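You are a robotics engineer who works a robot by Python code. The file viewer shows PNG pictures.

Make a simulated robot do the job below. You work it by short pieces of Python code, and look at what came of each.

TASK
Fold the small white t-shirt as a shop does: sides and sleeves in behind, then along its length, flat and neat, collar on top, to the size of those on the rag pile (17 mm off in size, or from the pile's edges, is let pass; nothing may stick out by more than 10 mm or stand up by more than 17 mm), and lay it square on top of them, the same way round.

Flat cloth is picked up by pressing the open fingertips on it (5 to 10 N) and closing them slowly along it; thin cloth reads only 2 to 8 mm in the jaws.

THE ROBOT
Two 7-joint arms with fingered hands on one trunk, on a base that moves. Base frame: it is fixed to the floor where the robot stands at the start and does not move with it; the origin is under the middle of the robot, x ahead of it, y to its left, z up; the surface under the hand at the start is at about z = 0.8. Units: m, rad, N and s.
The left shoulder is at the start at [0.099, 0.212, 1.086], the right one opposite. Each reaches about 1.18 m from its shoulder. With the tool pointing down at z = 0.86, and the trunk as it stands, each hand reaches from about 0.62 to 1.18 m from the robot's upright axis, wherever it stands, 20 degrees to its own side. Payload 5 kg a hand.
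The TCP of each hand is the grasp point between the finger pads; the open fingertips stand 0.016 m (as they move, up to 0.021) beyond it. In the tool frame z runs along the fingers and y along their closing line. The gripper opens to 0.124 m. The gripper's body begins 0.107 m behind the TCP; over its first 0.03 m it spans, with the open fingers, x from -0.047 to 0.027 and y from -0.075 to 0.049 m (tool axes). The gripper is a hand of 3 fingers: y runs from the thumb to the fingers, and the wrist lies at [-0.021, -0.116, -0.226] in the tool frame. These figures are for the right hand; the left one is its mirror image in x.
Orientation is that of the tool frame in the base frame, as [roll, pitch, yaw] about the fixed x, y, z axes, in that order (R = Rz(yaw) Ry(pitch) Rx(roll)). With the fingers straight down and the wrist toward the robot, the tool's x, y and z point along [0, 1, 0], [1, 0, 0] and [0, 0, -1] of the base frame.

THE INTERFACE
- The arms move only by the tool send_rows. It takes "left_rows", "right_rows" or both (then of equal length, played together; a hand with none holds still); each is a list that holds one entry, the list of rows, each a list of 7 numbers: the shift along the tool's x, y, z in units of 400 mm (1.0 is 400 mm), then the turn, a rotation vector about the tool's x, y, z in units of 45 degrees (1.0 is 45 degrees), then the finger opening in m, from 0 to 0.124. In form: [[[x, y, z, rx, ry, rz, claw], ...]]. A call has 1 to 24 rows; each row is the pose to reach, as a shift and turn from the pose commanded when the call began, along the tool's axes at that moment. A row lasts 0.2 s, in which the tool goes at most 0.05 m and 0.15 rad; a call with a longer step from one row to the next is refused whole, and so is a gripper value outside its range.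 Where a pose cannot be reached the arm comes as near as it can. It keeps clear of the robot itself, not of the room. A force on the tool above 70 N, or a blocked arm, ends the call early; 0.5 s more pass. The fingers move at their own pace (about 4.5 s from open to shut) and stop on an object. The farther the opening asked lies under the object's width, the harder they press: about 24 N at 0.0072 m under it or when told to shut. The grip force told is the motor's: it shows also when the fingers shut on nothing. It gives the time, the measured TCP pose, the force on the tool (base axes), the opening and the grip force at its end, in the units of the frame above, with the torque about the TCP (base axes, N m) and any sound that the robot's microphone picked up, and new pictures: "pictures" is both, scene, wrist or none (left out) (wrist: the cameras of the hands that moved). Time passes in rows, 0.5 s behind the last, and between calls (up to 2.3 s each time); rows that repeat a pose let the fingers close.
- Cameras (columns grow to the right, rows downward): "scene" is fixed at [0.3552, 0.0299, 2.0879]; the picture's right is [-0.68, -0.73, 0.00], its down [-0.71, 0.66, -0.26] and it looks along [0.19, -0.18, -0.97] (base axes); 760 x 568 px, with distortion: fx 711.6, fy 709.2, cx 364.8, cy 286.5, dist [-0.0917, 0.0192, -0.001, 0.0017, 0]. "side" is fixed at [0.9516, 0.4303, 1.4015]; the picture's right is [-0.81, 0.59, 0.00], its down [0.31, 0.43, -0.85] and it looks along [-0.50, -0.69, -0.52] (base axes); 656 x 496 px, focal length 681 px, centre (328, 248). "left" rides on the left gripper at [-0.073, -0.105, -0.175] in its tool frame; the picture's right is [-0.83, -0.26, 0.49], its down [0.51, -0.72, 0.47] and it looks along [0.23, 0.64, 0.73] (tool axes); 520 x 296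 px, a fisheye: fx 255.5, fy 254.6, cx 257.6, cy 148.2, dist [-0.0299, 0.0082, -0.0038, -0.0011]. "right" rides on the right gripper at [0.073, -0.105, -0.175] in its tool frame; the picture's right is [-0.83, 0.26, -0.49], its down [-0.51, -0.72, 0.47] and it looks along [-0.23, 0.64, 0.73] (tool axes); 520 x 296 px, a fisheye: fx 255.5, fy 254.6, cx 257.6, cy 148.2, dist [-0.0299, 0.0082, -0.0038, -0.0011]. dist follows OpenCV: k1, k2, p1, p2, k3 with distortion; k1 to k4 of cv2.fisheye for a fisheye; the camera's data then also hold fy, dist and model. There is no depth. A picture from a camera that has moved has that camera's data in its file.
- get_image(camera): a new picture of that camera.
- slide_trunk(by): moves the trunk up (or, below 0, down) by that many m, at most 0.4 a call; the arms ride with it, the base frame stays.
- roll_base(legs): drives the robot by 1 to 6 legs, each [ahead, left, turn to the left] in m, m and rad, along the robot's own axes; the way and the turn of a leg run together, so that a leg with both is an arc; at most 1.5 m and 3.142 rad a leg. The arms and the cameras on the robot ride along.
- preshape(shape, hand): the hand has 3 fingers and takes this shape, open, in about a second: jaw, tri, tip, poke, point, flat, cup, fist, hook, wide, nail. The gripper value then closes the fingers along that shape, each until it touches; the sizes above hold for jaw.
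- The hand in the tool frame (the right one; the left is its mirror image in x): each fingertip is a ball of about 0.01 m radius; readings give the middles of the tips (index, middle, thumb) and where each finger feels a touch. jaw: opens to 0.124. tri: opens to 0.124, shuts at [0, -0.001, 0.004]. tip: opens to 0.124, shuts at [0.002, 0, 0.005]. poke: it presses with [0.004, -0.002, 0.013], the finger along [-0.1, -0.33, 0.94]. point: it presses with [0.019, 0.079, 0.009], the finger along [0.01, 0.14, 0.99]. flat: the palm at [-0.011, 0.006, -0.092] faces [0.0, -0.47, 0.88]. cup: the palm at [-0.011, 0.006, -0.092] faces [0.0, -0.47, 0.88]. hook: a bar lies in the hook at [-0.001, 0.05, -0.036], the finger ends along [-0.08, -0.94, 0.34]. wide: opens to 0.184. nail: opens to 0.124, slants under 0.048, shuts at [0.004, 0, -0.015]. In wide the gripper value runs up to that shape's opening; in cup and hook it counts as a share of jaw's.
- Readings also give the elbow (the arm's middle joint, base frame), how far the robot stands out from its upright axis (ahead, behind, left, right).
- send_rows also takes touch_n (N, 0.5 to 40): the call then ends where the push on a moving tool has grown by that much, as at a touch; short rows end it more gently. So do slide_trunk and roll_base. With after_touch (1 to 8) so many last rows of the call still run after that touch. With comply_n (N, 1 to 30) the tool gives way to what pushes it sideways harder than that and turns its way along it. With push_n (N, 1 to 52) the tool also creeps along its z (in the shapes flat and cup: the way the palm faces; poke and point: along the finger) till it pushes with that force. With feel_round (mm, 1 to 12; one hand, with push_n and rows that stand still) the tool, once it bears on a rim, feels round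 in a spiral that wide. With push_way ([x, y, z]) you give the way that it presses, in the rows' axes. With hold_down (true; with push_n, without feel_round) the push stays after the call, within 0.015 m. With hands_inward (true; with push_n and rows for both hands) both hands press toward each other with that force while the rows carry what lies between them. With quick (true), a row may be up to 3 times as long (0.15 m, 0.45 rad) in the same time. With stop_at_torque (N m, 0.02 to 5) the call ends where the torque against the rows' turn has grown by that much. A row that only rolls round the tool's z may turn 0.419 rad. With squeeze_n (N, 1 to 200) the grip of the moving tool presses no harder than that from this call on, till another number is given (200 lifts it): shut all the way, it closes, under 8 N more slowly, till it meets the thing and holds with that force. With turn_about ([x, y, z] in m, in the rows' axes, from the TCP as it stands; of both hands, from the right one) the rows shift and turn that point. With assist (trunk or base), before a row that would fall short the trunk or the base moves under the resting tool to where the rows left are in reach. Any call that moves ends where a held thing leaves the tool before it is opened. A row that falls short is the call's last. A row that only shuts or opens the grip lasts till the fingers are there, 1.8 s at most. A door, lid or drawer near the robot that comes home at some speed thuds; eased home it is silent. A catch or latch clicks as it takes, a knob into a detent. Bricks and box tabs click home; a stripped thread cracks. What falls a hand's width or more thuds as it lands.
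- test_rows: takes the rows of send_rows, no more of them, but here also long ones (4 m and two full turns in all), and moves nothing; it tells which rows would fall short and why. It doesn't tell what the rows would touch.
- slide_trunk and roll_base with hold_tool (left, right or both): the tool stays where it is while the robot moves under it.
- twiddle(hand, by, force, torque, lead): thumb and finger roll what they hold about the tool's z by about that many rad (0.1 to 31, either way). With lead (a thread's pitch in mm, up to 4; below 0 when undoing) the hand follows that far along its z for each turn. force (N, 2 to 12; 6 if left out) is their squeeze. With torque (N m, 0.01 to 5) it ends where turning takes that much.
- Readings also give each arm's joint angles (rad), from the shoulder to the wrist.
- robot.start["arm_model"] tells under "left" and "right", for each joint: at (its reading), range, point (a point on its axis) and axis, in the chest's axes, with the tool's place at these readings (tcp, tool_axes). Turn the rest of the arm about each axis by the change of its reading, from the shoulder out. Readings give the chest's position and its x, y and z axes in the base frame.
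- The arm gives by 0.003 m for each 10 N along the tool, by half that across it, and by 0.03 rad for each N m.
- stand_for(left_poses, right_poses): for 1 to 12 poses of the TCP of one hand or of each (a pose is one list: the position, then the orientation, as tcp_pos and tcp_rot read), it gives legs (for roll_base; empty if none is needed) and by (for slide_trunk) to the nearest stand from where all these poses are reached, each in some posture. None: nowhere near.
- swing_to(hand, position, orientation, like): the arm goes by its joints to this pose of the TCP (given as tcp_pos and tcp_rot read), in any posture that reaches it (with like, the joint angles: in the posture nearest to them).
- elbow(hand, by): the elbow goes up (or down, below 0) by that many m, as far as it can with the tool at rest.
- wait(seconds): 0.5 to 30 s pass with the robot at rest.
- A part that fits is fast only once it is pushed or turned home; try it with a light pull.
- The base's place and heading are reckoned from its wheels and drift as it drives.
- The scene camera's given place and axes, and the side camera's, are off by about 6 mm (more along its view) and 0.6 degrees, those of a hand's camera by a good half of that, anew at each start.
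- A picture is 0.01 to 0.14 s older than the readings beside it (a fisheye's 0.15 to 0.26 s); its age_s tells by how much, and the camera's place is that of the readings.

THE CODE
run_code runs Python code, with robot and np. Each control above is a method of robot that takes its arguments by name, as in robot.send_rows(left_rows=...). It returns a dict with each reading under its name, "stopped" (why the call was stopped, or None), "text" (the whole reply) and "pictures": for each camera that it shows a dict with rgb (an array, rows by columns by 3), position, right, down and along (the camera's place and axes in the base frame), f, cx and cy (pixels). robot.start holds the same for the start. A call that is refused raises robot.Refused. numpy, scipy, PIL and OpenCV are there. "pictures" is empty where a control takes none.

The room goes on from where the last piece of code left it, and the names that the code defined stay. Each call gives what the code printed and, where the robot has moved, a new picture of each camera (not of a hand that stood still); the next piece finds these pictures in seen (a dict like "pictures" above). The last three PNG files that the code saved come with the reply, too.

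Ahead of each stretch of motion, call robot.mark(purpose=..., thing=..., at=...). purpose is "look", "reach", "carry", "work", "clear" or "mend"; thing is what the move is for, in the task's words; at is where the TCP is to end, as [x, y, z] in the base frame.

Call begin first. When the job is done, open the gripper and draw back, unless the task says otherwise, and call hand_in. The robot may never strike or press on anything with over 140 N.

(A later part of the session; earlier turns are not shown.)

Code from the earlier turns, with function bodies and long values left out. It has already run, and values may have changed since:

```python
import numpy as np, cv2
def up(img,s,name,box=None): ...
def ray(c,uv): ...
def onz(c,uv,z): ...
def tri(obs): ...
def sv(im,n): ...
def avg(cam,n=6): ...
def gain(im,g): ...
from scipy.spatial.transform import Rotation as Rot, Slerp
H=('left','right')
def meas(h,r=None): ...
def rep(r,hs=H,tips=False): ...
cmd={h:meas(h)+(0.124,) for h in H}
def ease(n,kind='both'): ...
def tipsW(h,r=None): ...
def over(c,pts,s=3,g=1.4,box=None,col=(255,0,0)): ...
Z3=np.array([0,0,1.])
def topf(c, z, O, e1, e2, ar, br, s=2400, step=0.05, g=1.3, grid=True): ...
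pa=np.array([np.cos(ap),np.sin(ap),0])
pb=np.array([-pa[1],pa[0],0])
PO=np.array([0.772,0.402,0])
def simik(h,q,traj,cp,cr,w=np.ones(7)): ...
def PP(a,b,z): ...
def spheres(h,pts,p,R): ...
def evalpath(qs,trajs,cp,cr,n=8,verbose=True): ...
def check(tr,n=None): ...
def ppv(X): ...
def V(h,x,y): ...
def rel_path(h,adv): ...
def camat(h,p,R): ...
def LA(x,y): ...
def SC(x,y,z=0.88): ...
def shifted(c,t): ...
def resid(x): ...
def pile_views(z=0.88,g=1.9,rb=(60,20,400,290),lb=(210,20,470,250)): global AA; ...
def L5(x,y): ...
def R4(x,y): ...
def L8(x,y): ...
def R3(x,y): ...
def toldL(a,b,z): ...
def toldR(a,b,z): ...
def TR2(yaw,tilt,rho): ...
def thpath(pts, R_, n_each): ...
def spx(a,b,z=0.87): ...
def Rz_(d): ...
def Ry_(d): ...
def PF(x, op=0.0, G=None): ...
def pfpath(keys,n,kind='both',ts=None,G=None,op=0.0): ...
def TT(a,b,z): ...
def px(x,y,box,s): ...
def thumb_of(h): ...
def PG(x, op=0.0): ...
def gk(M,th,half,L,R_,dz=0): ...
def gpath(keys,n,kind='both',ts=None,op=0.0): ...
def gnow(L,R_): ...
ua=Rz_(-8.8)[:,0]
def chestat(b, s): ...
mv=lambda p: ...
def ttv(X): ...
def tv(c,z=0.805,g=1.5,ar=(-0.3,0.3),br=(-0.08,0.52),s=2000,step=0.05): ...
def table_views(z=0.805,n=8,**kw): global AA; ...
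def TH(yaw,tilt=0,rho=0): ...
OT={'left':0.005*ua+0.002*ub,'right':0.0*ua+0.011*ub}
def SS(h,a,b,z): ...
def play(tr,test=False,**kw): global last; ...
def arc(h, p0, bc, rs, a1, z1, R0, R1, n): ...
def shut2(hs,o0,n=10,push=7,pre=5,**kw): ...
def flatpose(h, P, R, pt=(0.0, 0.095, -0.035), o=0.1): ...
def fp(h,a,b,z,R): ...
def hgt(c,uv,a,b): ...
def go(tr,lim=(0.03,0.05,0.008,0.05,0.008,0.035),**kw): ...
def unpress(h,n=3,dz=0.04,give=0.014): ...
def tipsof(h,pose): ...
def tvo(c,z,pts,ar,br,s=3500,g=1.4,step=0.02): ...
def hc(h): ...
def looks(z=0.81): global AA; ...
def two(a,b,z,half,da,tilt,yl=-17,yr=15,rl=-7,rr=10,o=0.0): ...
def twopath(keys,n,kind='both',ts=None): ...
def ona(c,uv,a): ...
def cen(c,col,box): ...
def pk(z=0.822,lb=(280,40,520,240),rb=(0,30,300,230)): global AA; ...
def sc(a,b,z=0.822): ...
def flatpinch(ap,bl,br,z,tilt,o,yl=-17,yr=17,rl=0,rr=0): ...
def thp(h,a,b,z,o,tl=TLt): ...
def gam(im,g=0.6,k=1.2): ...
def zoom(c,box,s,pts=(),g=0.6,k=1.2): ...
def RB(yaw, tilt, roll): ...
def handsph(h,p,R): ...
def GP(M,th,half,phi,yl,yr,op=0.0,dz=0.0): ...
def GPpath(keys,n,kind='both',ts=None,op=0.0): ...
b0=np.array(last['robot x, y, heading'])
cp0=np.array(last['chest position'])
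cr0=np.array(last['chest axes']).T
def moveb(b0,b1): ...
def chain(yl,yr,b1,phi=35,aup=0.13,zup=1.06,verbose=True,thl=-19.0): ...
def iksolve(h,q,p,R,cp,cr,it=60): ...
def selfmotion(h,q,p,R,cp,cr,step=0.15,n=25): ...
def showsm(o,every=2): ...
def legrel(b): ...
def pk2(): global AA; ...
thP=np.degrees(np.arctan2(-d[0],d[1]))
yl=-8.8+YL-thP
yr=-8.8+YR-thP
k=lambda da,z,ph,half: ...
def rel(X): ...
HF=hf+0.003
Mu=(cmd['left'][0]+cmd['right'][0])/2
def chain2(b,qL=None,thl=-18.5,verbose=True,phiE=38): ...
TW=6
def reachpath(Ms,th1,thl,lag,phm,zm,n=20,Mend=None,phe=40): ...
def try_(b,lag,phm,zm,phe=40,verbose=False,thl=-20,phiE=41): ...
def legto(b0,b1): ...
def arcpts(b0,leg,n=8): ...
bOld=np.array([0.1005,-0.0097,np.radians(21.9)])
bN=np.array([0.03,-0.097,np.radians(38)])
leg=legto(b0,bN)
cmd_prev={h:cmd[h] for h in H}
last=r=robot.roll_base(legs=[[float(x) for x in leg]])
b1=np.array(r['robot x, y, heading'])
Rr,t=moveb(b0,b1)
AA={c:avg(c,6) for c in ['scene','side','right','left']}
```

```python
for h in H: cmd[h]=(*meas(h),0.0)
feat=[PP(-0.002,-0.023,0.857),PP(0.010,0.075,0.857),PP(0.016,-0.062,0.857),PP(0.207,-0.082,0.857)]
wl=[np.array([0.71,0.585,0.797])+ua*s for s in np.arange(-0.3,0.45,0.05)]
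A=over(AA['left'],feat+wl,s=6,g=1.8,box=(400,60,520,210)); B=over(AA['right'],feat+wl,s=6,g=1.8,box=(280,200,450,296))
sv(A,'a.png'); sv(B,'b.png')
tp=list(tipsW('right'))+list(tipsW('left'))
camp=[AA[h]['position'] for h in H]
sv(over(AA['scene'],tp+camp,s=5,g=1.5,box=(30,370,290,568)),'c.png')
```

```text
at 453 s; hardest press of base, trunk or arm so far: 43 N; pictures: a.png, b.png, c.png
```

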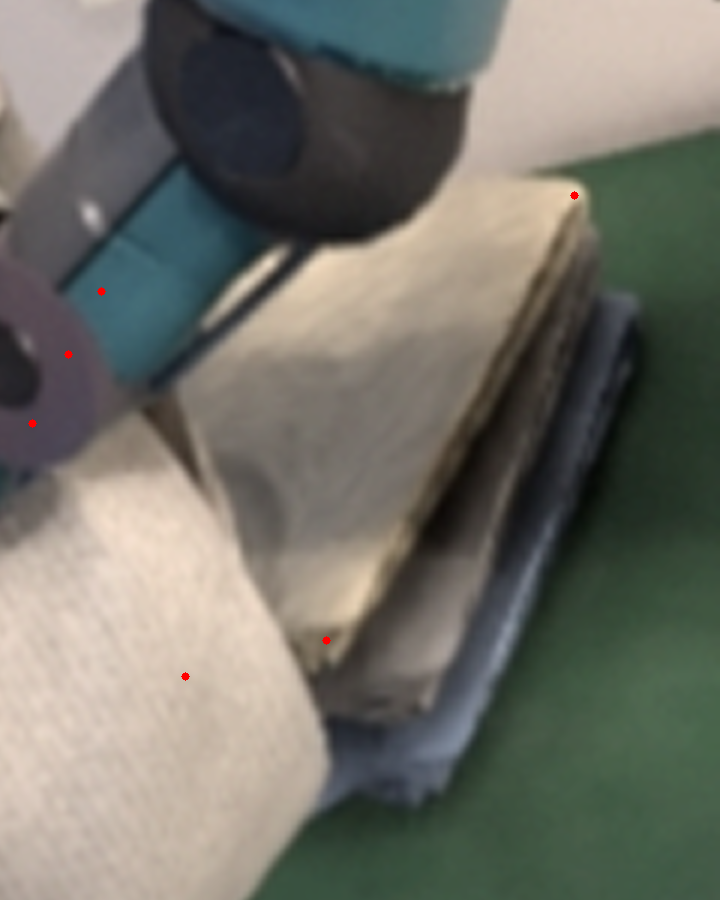

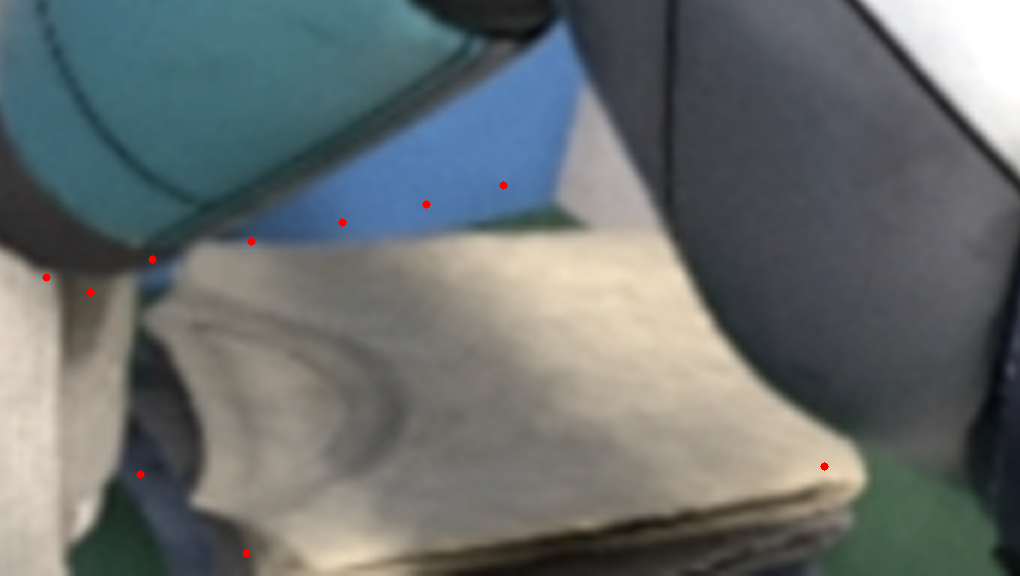

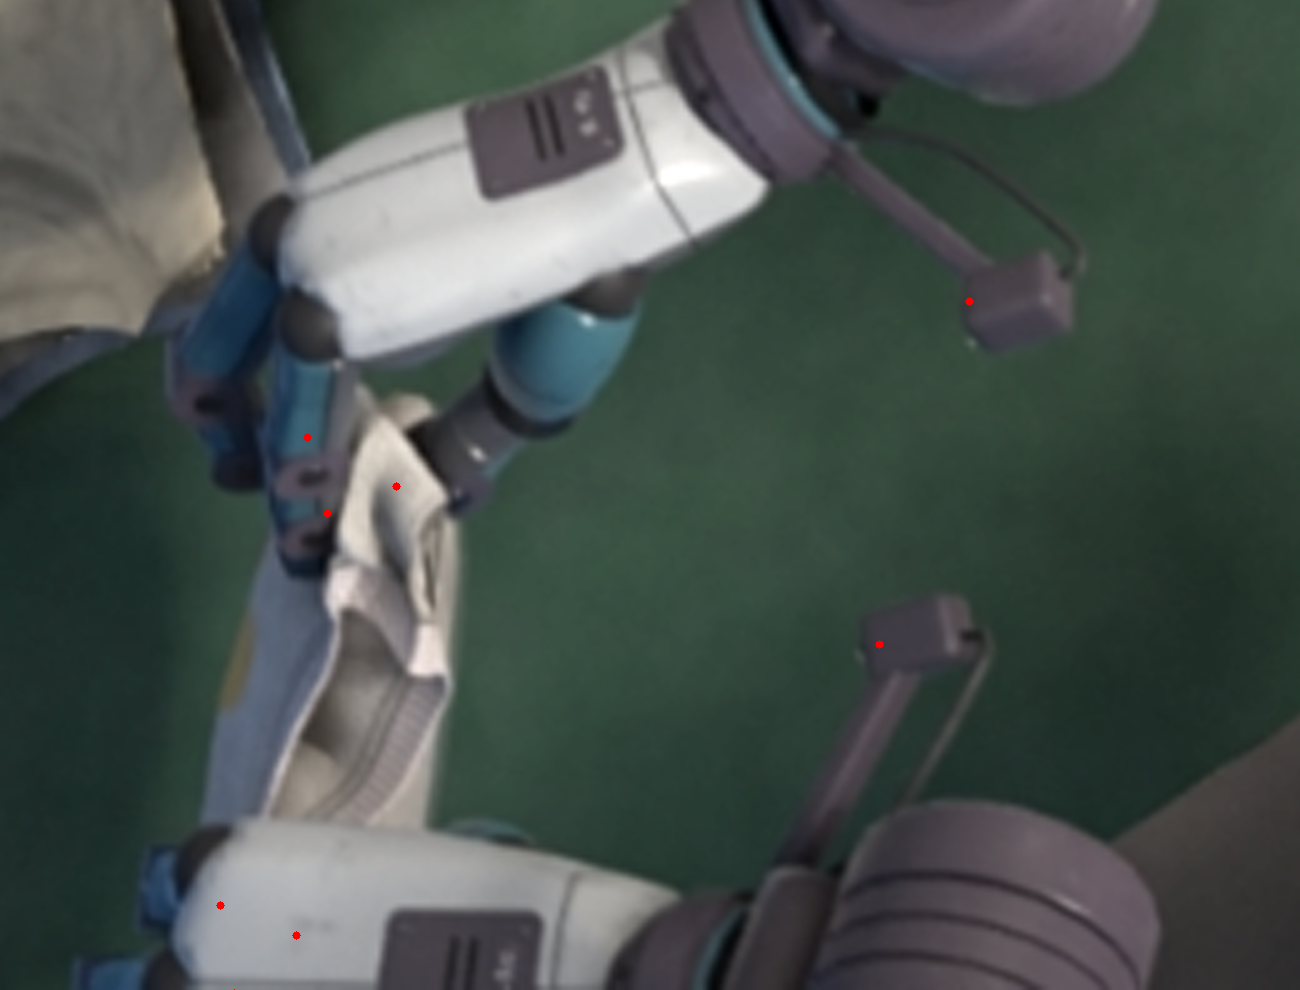

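```python
cp1=np.array(last['chest position']); cr1=np.array(last['chest axes']).T
d=cmd['left'][0]-cmd['right'][0]; th1=np.degrees(np.arctan2(-d[0],d[1])); HF=np.hypot(d[0],d[1])/2; Ms=(cmd['left'][0]+cmd['right'][0])/2
print(th1,HF,Ms)
for phm in (-15,-18,-22):
    tr=reachpath(Ms,th1,-20,0.2,phm,0.04,n=20,Mend=PP(0.175,0.010,1.045),phe=40)
    print(phm,check(tr,4).round(3)); print(play(tr,test=True)[:400])
tr=reachpath(Ms,th1,-20,0.2,-18,0.04,n=20,Mend=PP(0.175,0.010,1.045),phe=40)
o=simik('left',last['left_joint angles'],tr['left'],cp1,cr1)
for i in range(1,20,2):
    sm=[x for x in selfmotion('left',o[i][0],*tr['left'][i][:2],cp1,cr1,n=22) if x[2]>0]
    print(i,o[i][0].round(2),o[i][1][3].round(2),'worst wall %.3f'%min(x[3][0] for x in sm) if sm else None)
```

```text
40.236358309273825 0.06471166819052032 [0.5821 0.3519 1.0512]
   Lpanel Lwall Ltab Rwall Rtab mutual mgL mgR errL errR
0 [ 0.18   0.472  0.169  0.246  0.229  0.047  0.229  0.42  -0.001 -0.002] [0.1  0.31 0.87] [ 0.63 -0.39  1.13]
1 [ 0.159  0.375  0.155  0.26   0.205  0.047  0.199  0.522 -0.002 -0.002] [0.13 0.34 0.9 ] [ 0.62 -0.38  1.09]
2 [ 0.119  0.264  0.154  0.218  0.185  0.048  0.009  0.581 -0.    -0.002] [0.16 0.46 1.04] [ 0.62 -0.35  1.07]
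3 [ 0.078  0.166  0.227  0.164  0.164  0.049  0.012  0.661 -0.    -0.002] [0.24 0.47 1.17] [ 0.62 -0.3   1.05]
4 [ 0.071  0.128  0.265  0.144  0.152  0.05   0.005  0.784 -0.001 -0.001] [0.29 0.44 1.21] [ 0.62 -0.27  1.04]
-15 [ 0.071  0.128  0.154  0.144  0.152  0.047  0.005  0.42  -0.002 -0.002]
every row is in reach
left fingertips at the last pose, as now bent (base frame): [[0.974, 0.403, 1.046], [0.972, 0.428, 1.048], [0.959, 0.416, 1.033]]
right fingertips at the last pose, as now bent (base frame): [[0.924, 0.303, 1.05], [0.933, 0.28, 1.041], [0.91, 0.296, 1.031]]
   Lpanel Lwall Ltab Rwall Rtab mutual mgL mgR errL errR
0 [ 0.181  0.473  0.167  0.247  0.222  0.047  0.232  0.42  -0.002 -0.001] [0.09 0.31 0.87] [ 0.63 -0.39  1.12]
1 [ 0.16   0.377  0.147  0.265  0.188  0.047  0.26   0.526 -0.002 -0.002] [0.12 0.34 0.9 ] [ 0.61 -0.38  1.07]
2 [ 0.132  0.266  0.146  0.22   0.169  0.048  0.019  0.59  -0.    -0.002] [0.16 0.41 0.98] [ 0.61 -0.35  1.05]
3 [ 0.081  0.167  0.192  0.165  0.15   0.049  0.003  0.668 -0.    -0.002] [0.24 0.46 1.15] [ 0.61 -0.29  1.04]
4 [ 0.071  0.128  0.26   0.144  0.138  0.05   0.001  0.786 -0.001 -0.001] [0.29 0.44 1.21] [ 0.61 -0.26  1.02]
-18 [ 0.071  0.128  0.146  0.144  0.138  0.047  0.001  0.42  -0.002 -0.002]
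every row is in reach
left fingertips at the last pose, as now bent (base frame): [[0.974, 0.403, 1.046], [0.972, 0.428, 1.048], [0.959, 0.416, 1.033]]
right fingertips at the last pose, as now bent (base frame): [[0.924, 0.303, 1.05], [0.933, 0.28, 1.041], [0.91, 0.296, 1.031]]
   Lpanel Lwall Ltab Rwall Rtab mutual mgL mgR errL errR
0 [ 0.182  0.474  0.163  0.247  0.213  0.047  0.238  0.42  -0.002 -0.002] [0.09 0.31 0.87] [ 0.62 -0.39  1.11]
1 [ 0.162  0.379  0.138  0.272  0.163  0.047  0.351  0.531 -0.    -0.001] [0.11 0.34 0.89] [ 0.6  -0.38  1.05]
2 [ 0.133  0.268  0.135  0.222  0.146  0.048  0.124  0.605 -0.    -0.001] [0.16 0.39 0.96] [ 0.6  -0.34  1.03]
3 [ 0.084  0.169  0.161  0.166  0.13   0.049  0.008  0.68  -0.001 -0.002] [0.24 0.46 1.12] [ 0.6  -0.29  1.02]
4 [ 0.071  0.128  0.249  0.145  0.12   0.05   0.004  0.79  -0.    -0.001] [0.29 0.44 1.21] [ 0.6  -0.26  1.01]
-22 [ 0.071  0.128  0.135  0.145  0.12   0.047  0.004  0.42  -0.002 -0.002]
every row is in reach
left fingertips at the last pose, as now bent (base frame): [[0.974, 0.403, 1.046], [0.972, 0.428, 1.048], [0.959, 0.416, 1.033]]
right fingertips at the last pose, as now bent (base frame): [[0.924, 0.303, 1.05], [0.933, 0.28, 1.041], [0.91, 0.296, 1.031]]
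1 [ 0.82  0.19 -0.61  2.18  2.6   1.44 -2.57] [0.08 0.3  0.87] worst wall 0.119
3 [ 0.85  0.18 -0.63  2.1   2.55  1.32 -2.51] [0.09 0.31 0.87] worst wall 0.083
5 [ 0.9   0.19 -0.65  2.01  2.55  1.14 -2.44] [0.1  0.32 0.88] worst wall 0.057
7 [ 0.96  0.2  -0.66  1.88  2.6   0.94 -2.39] [0.12 0.34 0.9 ] worst wall 0.047
9 [ 1.05  0.22 -0.68  1.73  2.71  0.72 -2.36] [0.14 0.36 0.93] worst wall 0.051
11 [ 1.21  0.27 -0.82  1.55  2.84  0.54 -2.28] [0.16 0.41 0.98] worst wall 0.059
13 [ 1.5   0.34 -1.18  1.35  2.85  0.38 -1.91] [0.2  0.47 1.09] worst wall 0.073
15 [ 1.67  0.28 -1.39  1.14  2.86  0.2  -1.73] [0.24 0.46 1.15] worst wall 0.075
17 [ 1.76  0.2  -1.52  0.94  2.85  0.04 -1.62] [0.28 0.44 1.19] worst wall 0.073
19 [ 1.81  0.18 -1.62  0.89  2.86 -0.03 -1.56] [0.29 0.44 1.21] worst wall 0.071
at 453 s; hardest press of base, trunk or arm so far: 43 N; pictures: scene, side
```

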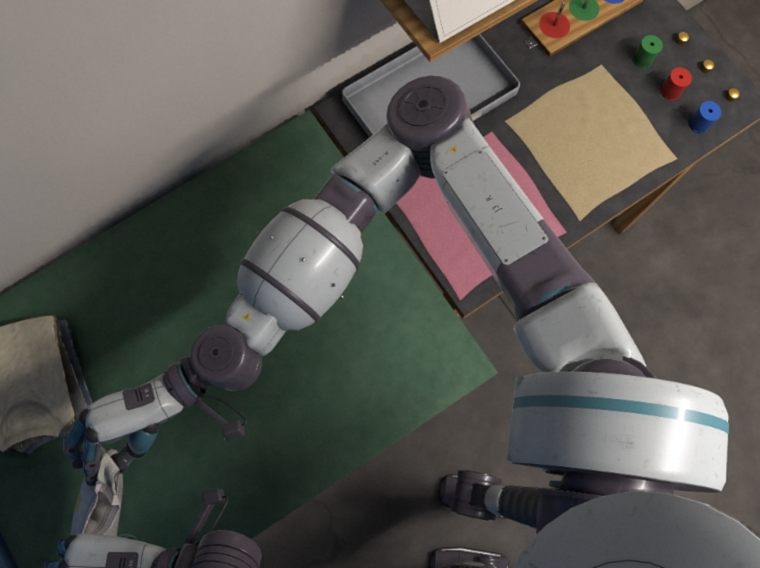

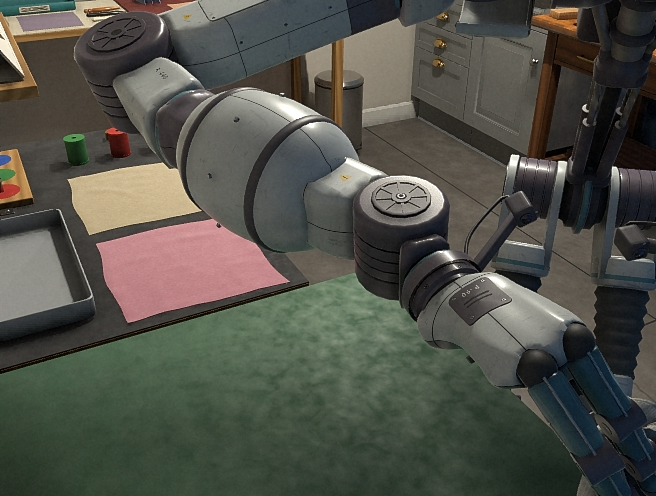

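```python
HF=0.0635
tr=reachpath(Ms,th1,-20,0.2,-20,0.04,n=20,Mend=PP(0.175,0.010,1.045),phe=40)
robot.mark(purpose='carry',thing='small white t-shirt',at=tr['left'][-1][0].round(3).tolist())
r=go(tr); rep(r,tips=True)
for h in H: print(h,r[h+'_joint angles'],r[h+'_elbow'],(meas(h)[0]-cmd[h][0]).round(4))
AA={c:avg(c,8) for c in ['scene','side','right','left']}
up(gain(AA['scene']['rgb'],1.4),4,'a.png',(0,230,280,540))
sv(np.vstack([over(AA['left'],feat,s=3,g=2.0),over(AA['right'],feat,s=3,g=2.0)]),'b.png')
```

```text
Lpanel Lwall Ltab Rwall Rtab mutual mgL mgR errL errR
0 [ 0.071  0.129  0.14   0.144  0.13   0.045  0.     0.42  -0.002 -0.002] [0.29 0.44 1.21] [ 0.6  -0.26  1.02]
t 457.5 stopped None
  left [0.9634 0.412  1.0438] yaw -16.8 z [ 0.697  0.048 -0.716] F [-0.8, 0.2, 0.9] op 0.0 gf 24.2 [[-0.0083, 0.0121, 0.0068], [0.0159, 0.0052, 0.004], [-0.0019, -0.0114, 0.0045]]
  right [0.9199 0.2929 1.0448] yaw -11.7 z [ 0.645  0.547 -0.534] F [1.7, 0.2, -1.0] op 0.0 gf 24.3 [[0.0098, 0.0059, 0.006], [-0.0163, 0.0091, 0.0047], [-0.0006, -0.0162, 0.0039]]
   {"left joints allow a turn about the tool's z of": [0.698, -0.349], "right joints allow a turn about the tool's z of": [3.142, -5.934], 'hardest press of base, trunk or arm so far': '43 N'}
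left [1.808, 0.178, -1.62, 0.894, 2.871, -0.03, -1.569] [0.2901, 0.438, 1.205] [ 0.0015 -0.0004 -0.0012]
right [1.154, 0.653, -0.855, 1.7, -0.496, -1.072, 1.848] [0.604, -0.2591, 1.011] [ 0.0014 -0.0001 -0.0002]
at 458 s; hardest press of base, trunk or arm so far: 43 N; pictures: scene, right, left, side, a.png, b.png
```

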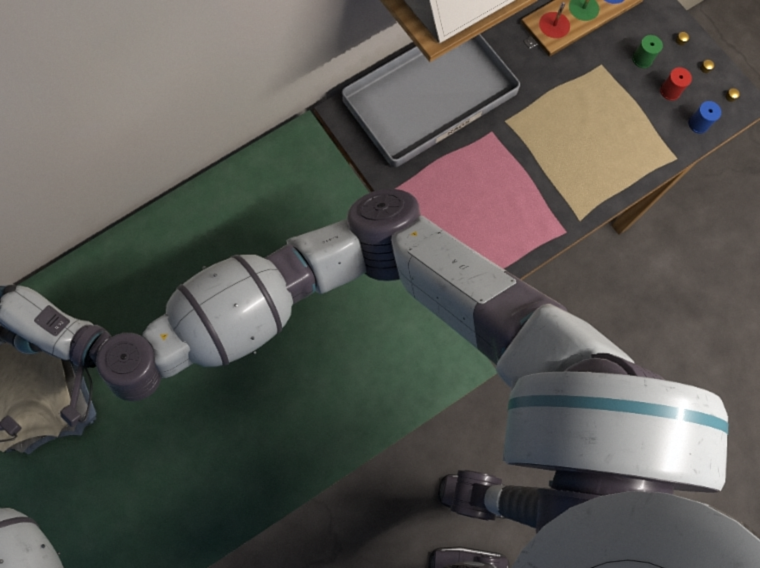

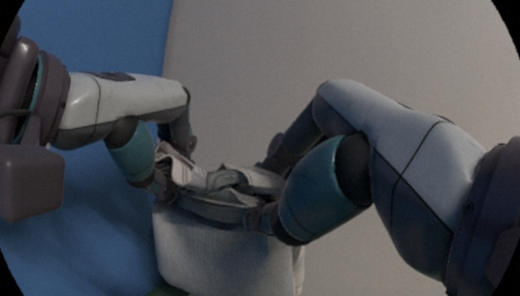

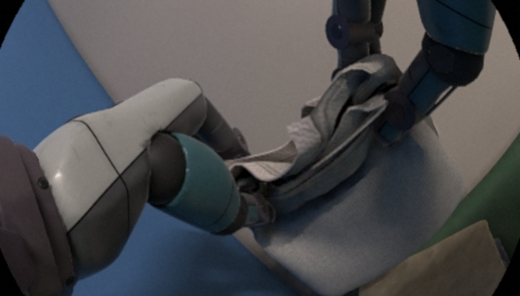

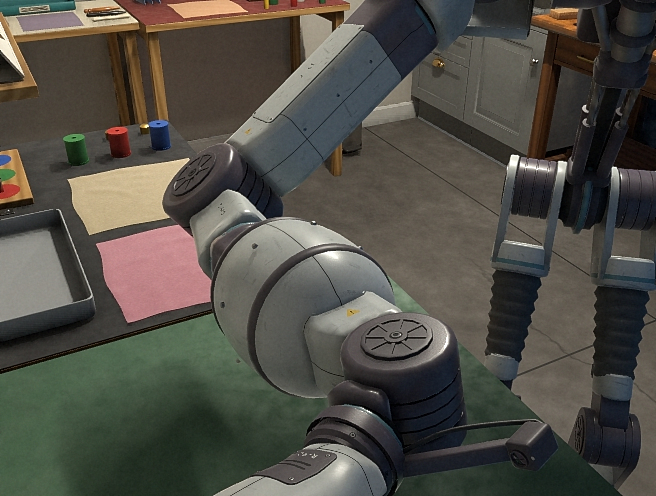

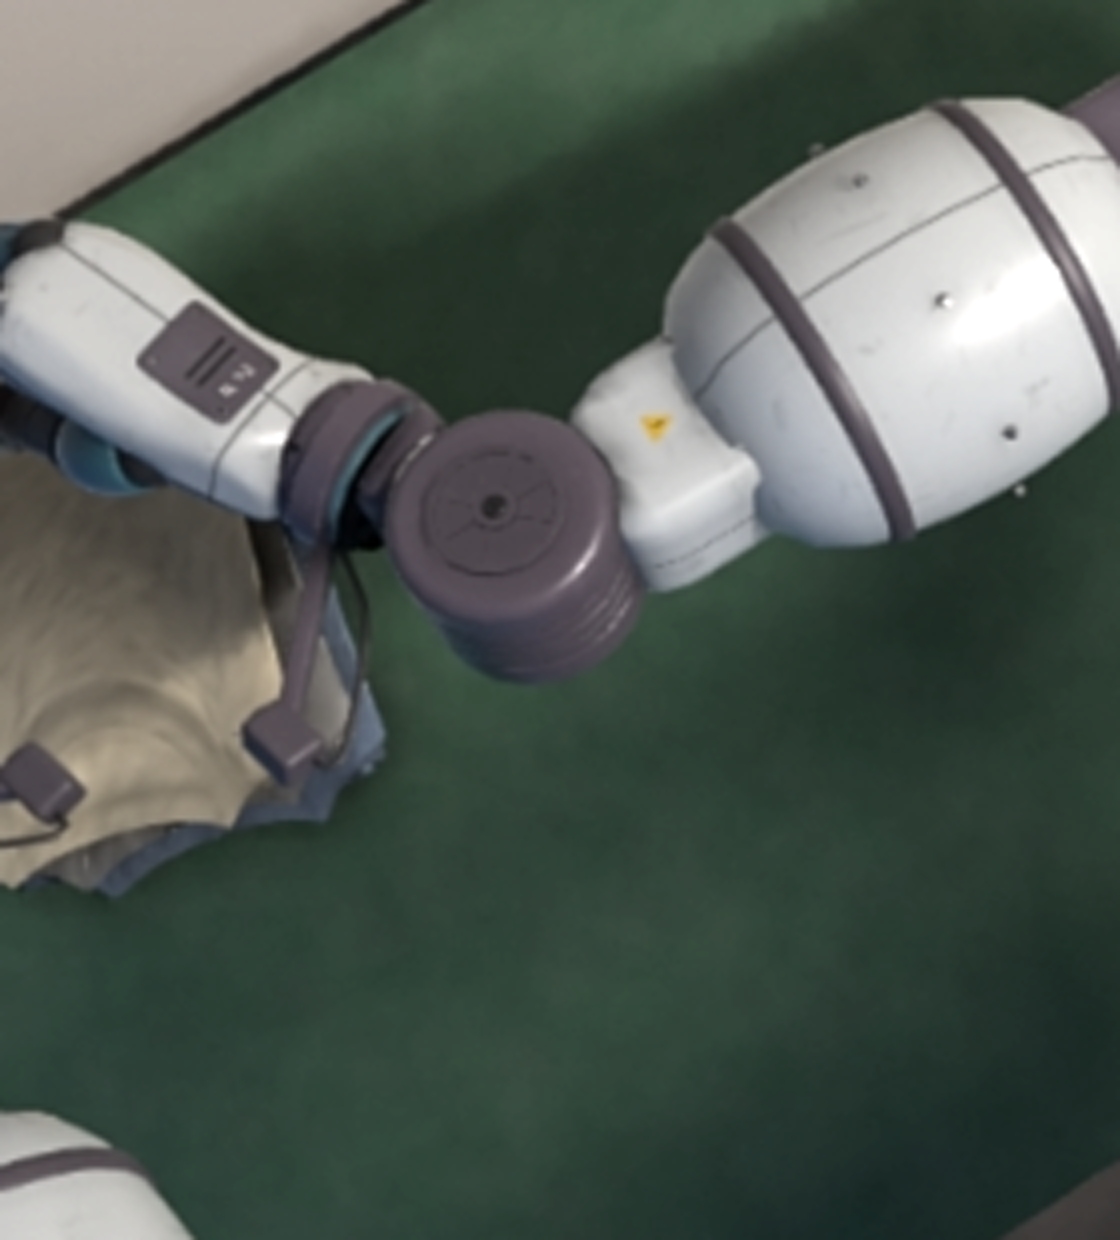

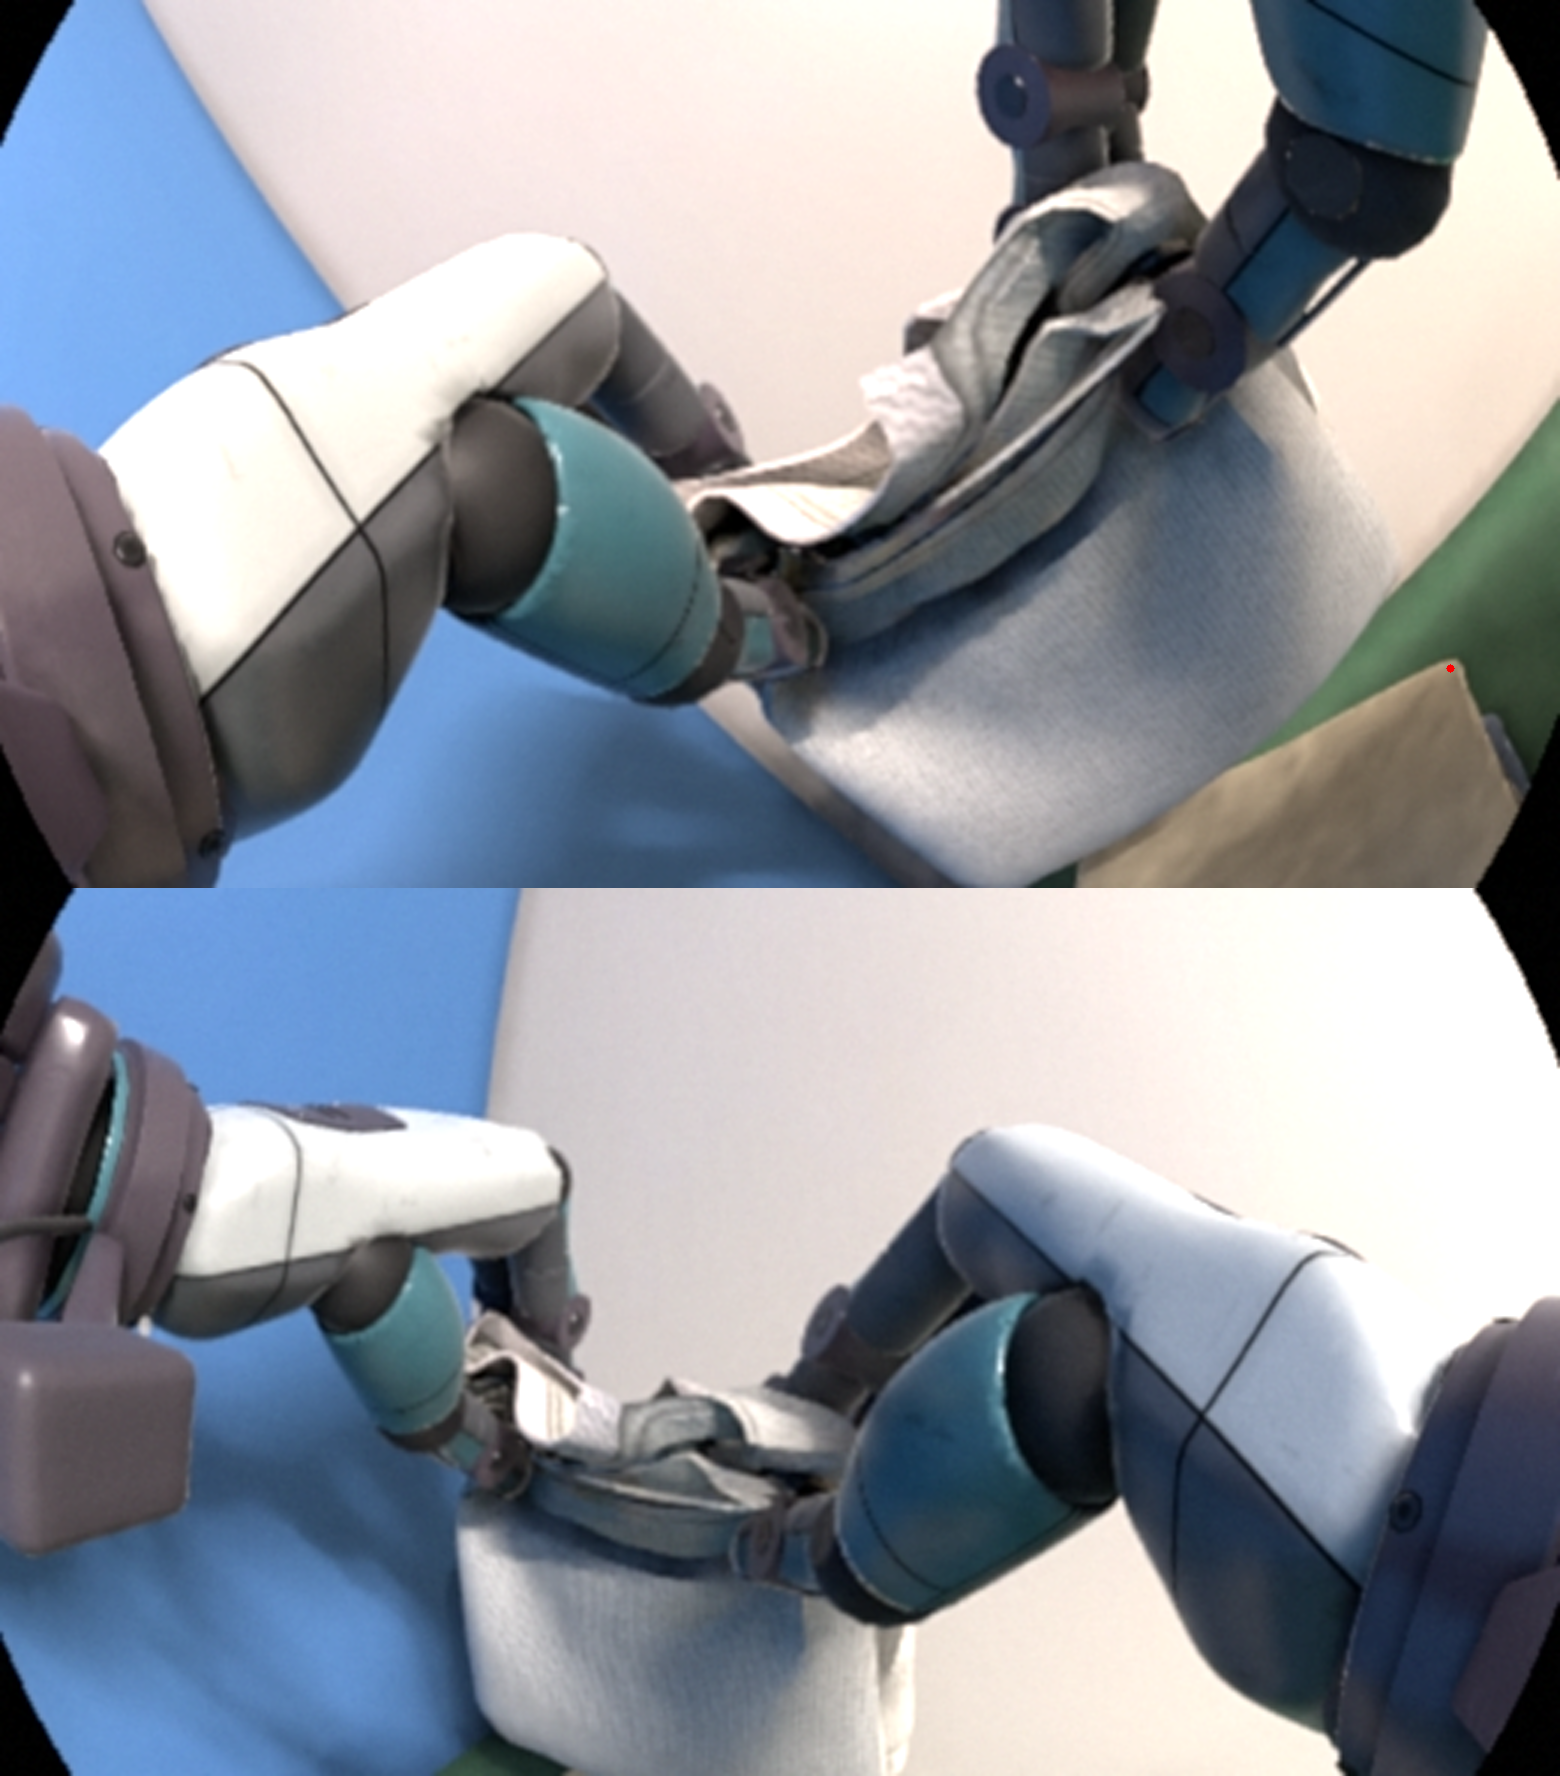

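```python
cs=AA['scene']
for h,uv in (('left',(42/4-0.5,230+785/4-0.5)),('right',(285/4-0.5,230+742/4-0.5))):
    c=AA[h]; Bx=c['position']-0.014*c['along']; X=onz(cs,uv,Bx[2]); print(h,'box seen - told (pile frame)',((X-Bx)@pa).round(4),((X-Bx)@pb).round(4))
for h,uv,pz in (('left',(453,461),cmd_prev['left']),('right',(516,431),cmd_prev['right'])):
    c=camat(h,pz[0],pz[1]); Bx=c['position']-0.014*c['along']; X=onz(cs,uv,Bx[2]); print(h,'at table',(X-Bx).round(4),OT[h])
X,e=tri([(AA['left'],(328,298)),(AA['right'],(163,282))]); print('left-bottom',ppv(X),e)
for L in (0.14,0.15):
    dd=ray(AA['left'],(466,188)); ts=np.linspace(0.2,0.5,600); P_=AA['left']['position']+ts[:,None]*dd
    v=(P_-cmd['right'][0]); dist=np.hypot(v@pa,v[:,2]); i=np.argmin(abs(dist-L)+(ts<0.25)); print('right-bottom',L,ppv(P_[i]))
print('pile far right by left cam',ppv(onz(AA['left'],(486,220),0.857)),'far left',ppv(onz(AA['left'],(359,288),0.857)))
for h in H: print(h,ppv(cmd[h][0]),ppv(thumb_of(h)))
sv(topf(AA['left'],0.857,PO,-pb,pa,(-0.15,0.15),(0.1,0.34),s=3000,step=0.02,g=2.2),'a.png')
```

```text
left box seen - told (pile frame) -0.0013 0.0051
right box seen - told (pile frame) -0.0075 0.0035
left at table [-0.0008  0.0012  0.    ] [0.0052 0.0012 0.    ]
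right at table [-0.0055  0.0009  0.    ] [0.0017 0.0109 0.    ]
left-bottom [0.2378 0.1508 0.842 ] [array([-0.2, -0.6]), array([-0.3,  0.5])]
right-bottom 0.14 [ 0.213  -0.0799  0.9102]
right-bottom 0.15 [ 0.2218 -0.0812  0.9029]
pile far right by left cam [ 0.2069 -0.0863  0.857 ] far left [0.2175 0.0886 0.857 ]
left [0.1754 0.0735 1.045 ] [0.1703 0.074  1.0365]
right [ 0.1746 -0.0535  1.045 ] [ 0.1691 -0.0522  1.0368]
at 458 s; hardest press of base, trunk or arm so far: 43 N; pictures: a.png
```

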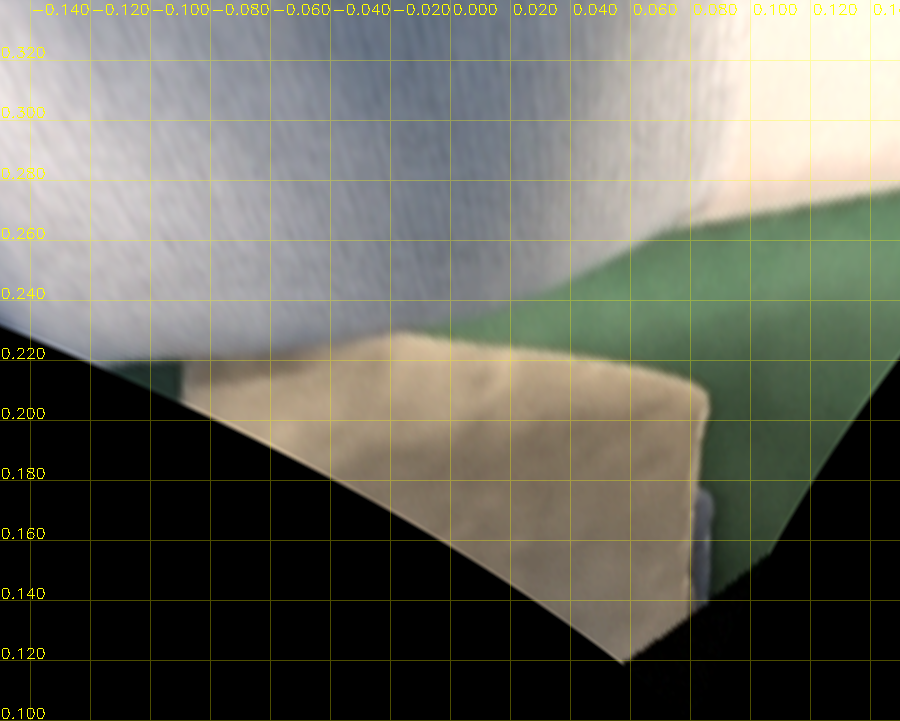

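```python
kk=lambda a,b,z,ph,th=-18.5,half=0.0645,tl=3,tw=6:list(PP(a,b,z))+[th,half,ph,yl+tl,yr+tw]
keys=[kk(0.175,0.010,1.045,40,-20,0.0635,6,6),kk(0.192,0.005,1.022,38,-19.5,0.064,5),kk(0.190,0.004,1.000,38,-19,0.0645,4),kk(0.162,0.005,0.984,38),kk(0.131,0.006,0.962,39),kk(0.106,0.007,0.935,40),kk(0.092,0.008,0.908,41)]
tr=GPpath(keys,18)
print(check(tr,6).round(3))
robot.mark(purpose='carry',thing='small white t-shirt',at=tr['left'][-1][0].round(3).tolist())
r=go(tr); rep(r,tips=True)
for h in H: print(h,r[h+'_joint angles'],r[h+'_elbow'],(meas(h)[0]-cmd[h][0]).round(4),ppv(tipsW(h)[2]))
def pl(z=0.885):
    global AA
    AA={c:avg(c,8) for c in ['scene','right','left']}
    sv(topf(AA['scene'],z,PO,-pb,pa,(-0.12,0.16),(-0.05,0.28),s=3000,step=0.02,g=1.6),'a.png')
    sv(np.vstack([over(AA['left'],[],s=4,g=2.0,box=(170,40,520,296)),over(AA['right'],[],s=4,g=2.0,box=(20,40,370,296))]),'b.png')
pl()
```

```text
Lpanel Lwall Ltab Rwall Rtab mutual mgL mgR errL errR
0 [ 0.073  0.115  0.221  0.131  0.115  0.048  0.004  0.82  -0.001 -0.   ] [0.3  0.41 1.15] [ 0.6  -0.27  1.  ]
1 [ 0.059  0.119  0.179  0.134  0.084  0.055  0.066  0.833 -0.    -0.   ] [0.24 0.46 1.12] [ 0.57 -0.26  0.97]
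2 [ 0.052  0.19   0.138  0.204  0.052  0.057  0.077  0.834 -0.    -0.   ] [0.22 0.46 1.1 ] [ 0.55 -0.25  0.95]
[ 0.052  0.115  0.138  0.131  0.052  0.048  0.004  0.82  -0.001 -0.   ]
   Lpanel Lwall Ltab Rwall Rtab mutual mgL mgR errL errR
0 [ 0.052  0.115  0.138  0.131  0.052  0.048  0.004  0.82  -0.001 -0.   ] [0.22 0.46 1.1 ] [ 0.55 -0.25  0.95]
t 462.0 stopped None
  left [0.8829 0.4395 0.9073] yaw -16.0 z [ 0.678  0.026 -0.735] F [-1.1, 0.1, 1.1] op 0.0 gf 24.1 [[-0.0083, 0.0121, 0.0068], [0.0159, 0.0052, 0.004], [-0.0019, -0.0114, 0.0045]]
  right [0.8415 0.3174 0.9075] yaw -10.5 z [ 0.625  0.566 -0.538] F [1.4, 0.2, -0.9] op 0.0 gf 24.1 [[0.0098, 0.0059, 0.006], [-0.0163, 0.0091, 0.0047], [-0.0006, -0.0162, 0.0039]]
   {"left joints allow a turn about the tool's z of": [1.222, -0.698], "right joints allow a turn about the tool's z of": [2.967, -5.934], 'hardest press of base, trunk or arm so far': '43 N'}
left [1.506, 0.3, -1.326, 1.005, 2.337, -0.093, -1.368] [0.2151, 0.454, 1.083] [ 0.0011 -0.0003 -0.0007] [0.0866 0.0713 0.8962]
right [0.993, 0.56, -0.929, 1.644, -0.745, -1.08, 2.032] [0.5511, -0.2501, 0.948] [ 0.0006 -0.0001 -0.0005] [ 0.0842 -0.0557  0.8939]
at 463 s; hardest press of base, trunk or arm so far: 43 N; pictures: scene, right, left, side, a.png
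```

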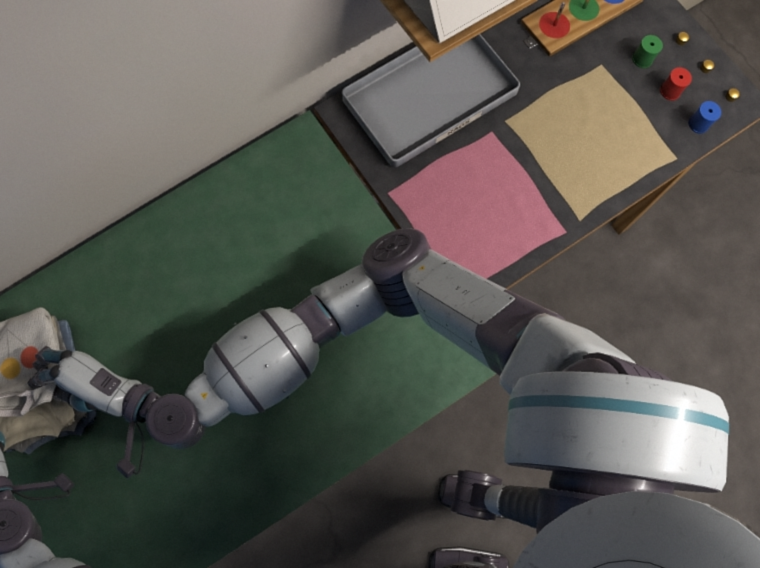

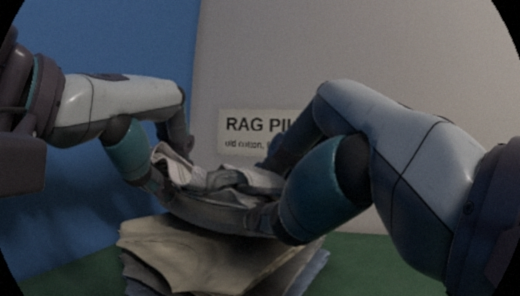

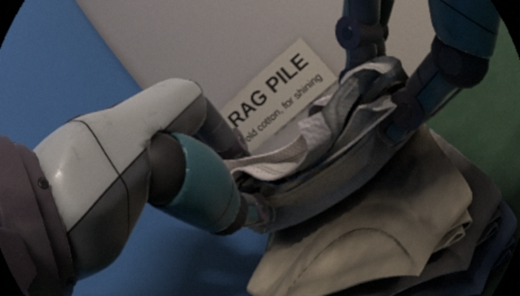

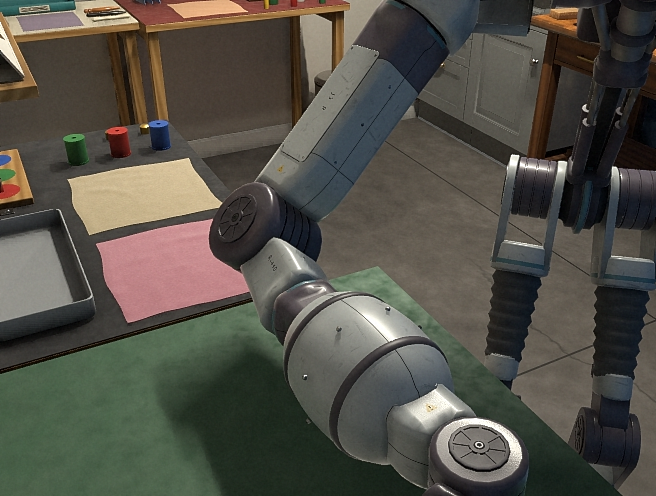

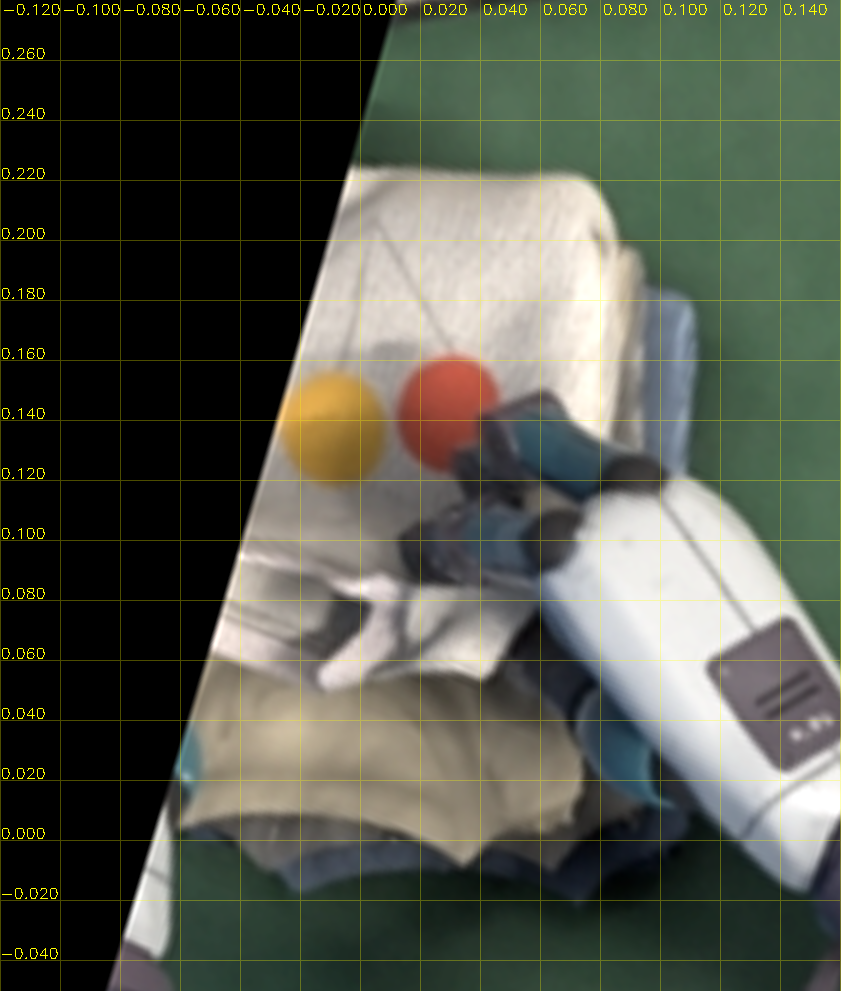

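```python
keys=[kk(0.092,0.008,0.908,41),kk(0.081,0.0068,0.897,41),kk(0.075,0.006,0.885,41)]
tr=GPpath(keys,6)
robot.mark(purpose='carry',thing='small white t-shirt',at=tr['left'][-1][0].round(3).tolist())
r=go(tr,touch_n=5); rep(r,tips=True)
for h in H: print(h,r[h+'_joint angles'],r[h+'_elbow'],(meas(h)[0]-cmd[h][0]).round(4),ppv(tipsW(h)[2]))
pl()
sv(np.vstack([over(AA['left'],[],s=4,g=2.6,box=(200,40,520,296)),over(AA['right'],[],s=4,g=2.6,box=(60,40,380,296))]),'c.png')
```

```text
Lpanel Lwall Ltab Rwall Rtab mutual mgL mgR errL errR
0 [ 0.051  0.214  0.115  0.228  0.034  0.057  0.525  0.866 -0.    -0.   ] [0.2  0.45 1.06] [ 0.54 -0.25  0.94]
t 465.4 stopped stopped in row 6 (left hand): the force on the tool changed by as much as was asked; the commanded pose now lies on the row's line, as far along as the tool got
  left [0.8678 0.4422 0.8898] yaw -16.0 z [ 0.679  0.025 -0.733] F [-0.6, -0.8, 1.2] op 0.0 gf 23.9 [[-0.0083, 0.0121, 0.0068], [0.0159, 0.0052, 0.004], [-0.0017, -0.0103, 0.0051]]
  right [0.826  0.3205 0.8901] yaw -10.5 z [ 0.626  0.566 -0.536] F [1.0, 0.8, 1.3] op 0.0 gf 23.8 [[0.0098, 0.0059, 0.006], [-0.0155, 0.0101, 0.0041], [-0.0022, -0.0159, 0.0046]]
   {"left joints allow a turn about the tool's z of": [1.222, -0.698], "right joints allow a turn about the tool's z of": [2.793, -5.934], 'hardest press of base, trunk or arm so far': '43 N', 'stopped in row 6 (left hand)': "the force on the tool changed by as much as was asked; the commanded pose now lies on the row's line, as far along as the tool got"}
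left [1.456, 0.319, -1.281, 1.028, 2.306, -0.101, -1.388] [0.1999, 0.4542, 1.066] [0. 0. 0.] [0.0726 0.0692 0.879 ]
right [0.972, 0.543, -0.946, 1.635, -0.782, -1.094, 2.056] [0.5429, -0.247, 0.941] [0. 0. 0.] [ 0.07   -0.0585  0.8756]
at 467 s; hardest press of base, trunk or arm so far: 43 N; pictures: scene, right, left, side, a.png
```

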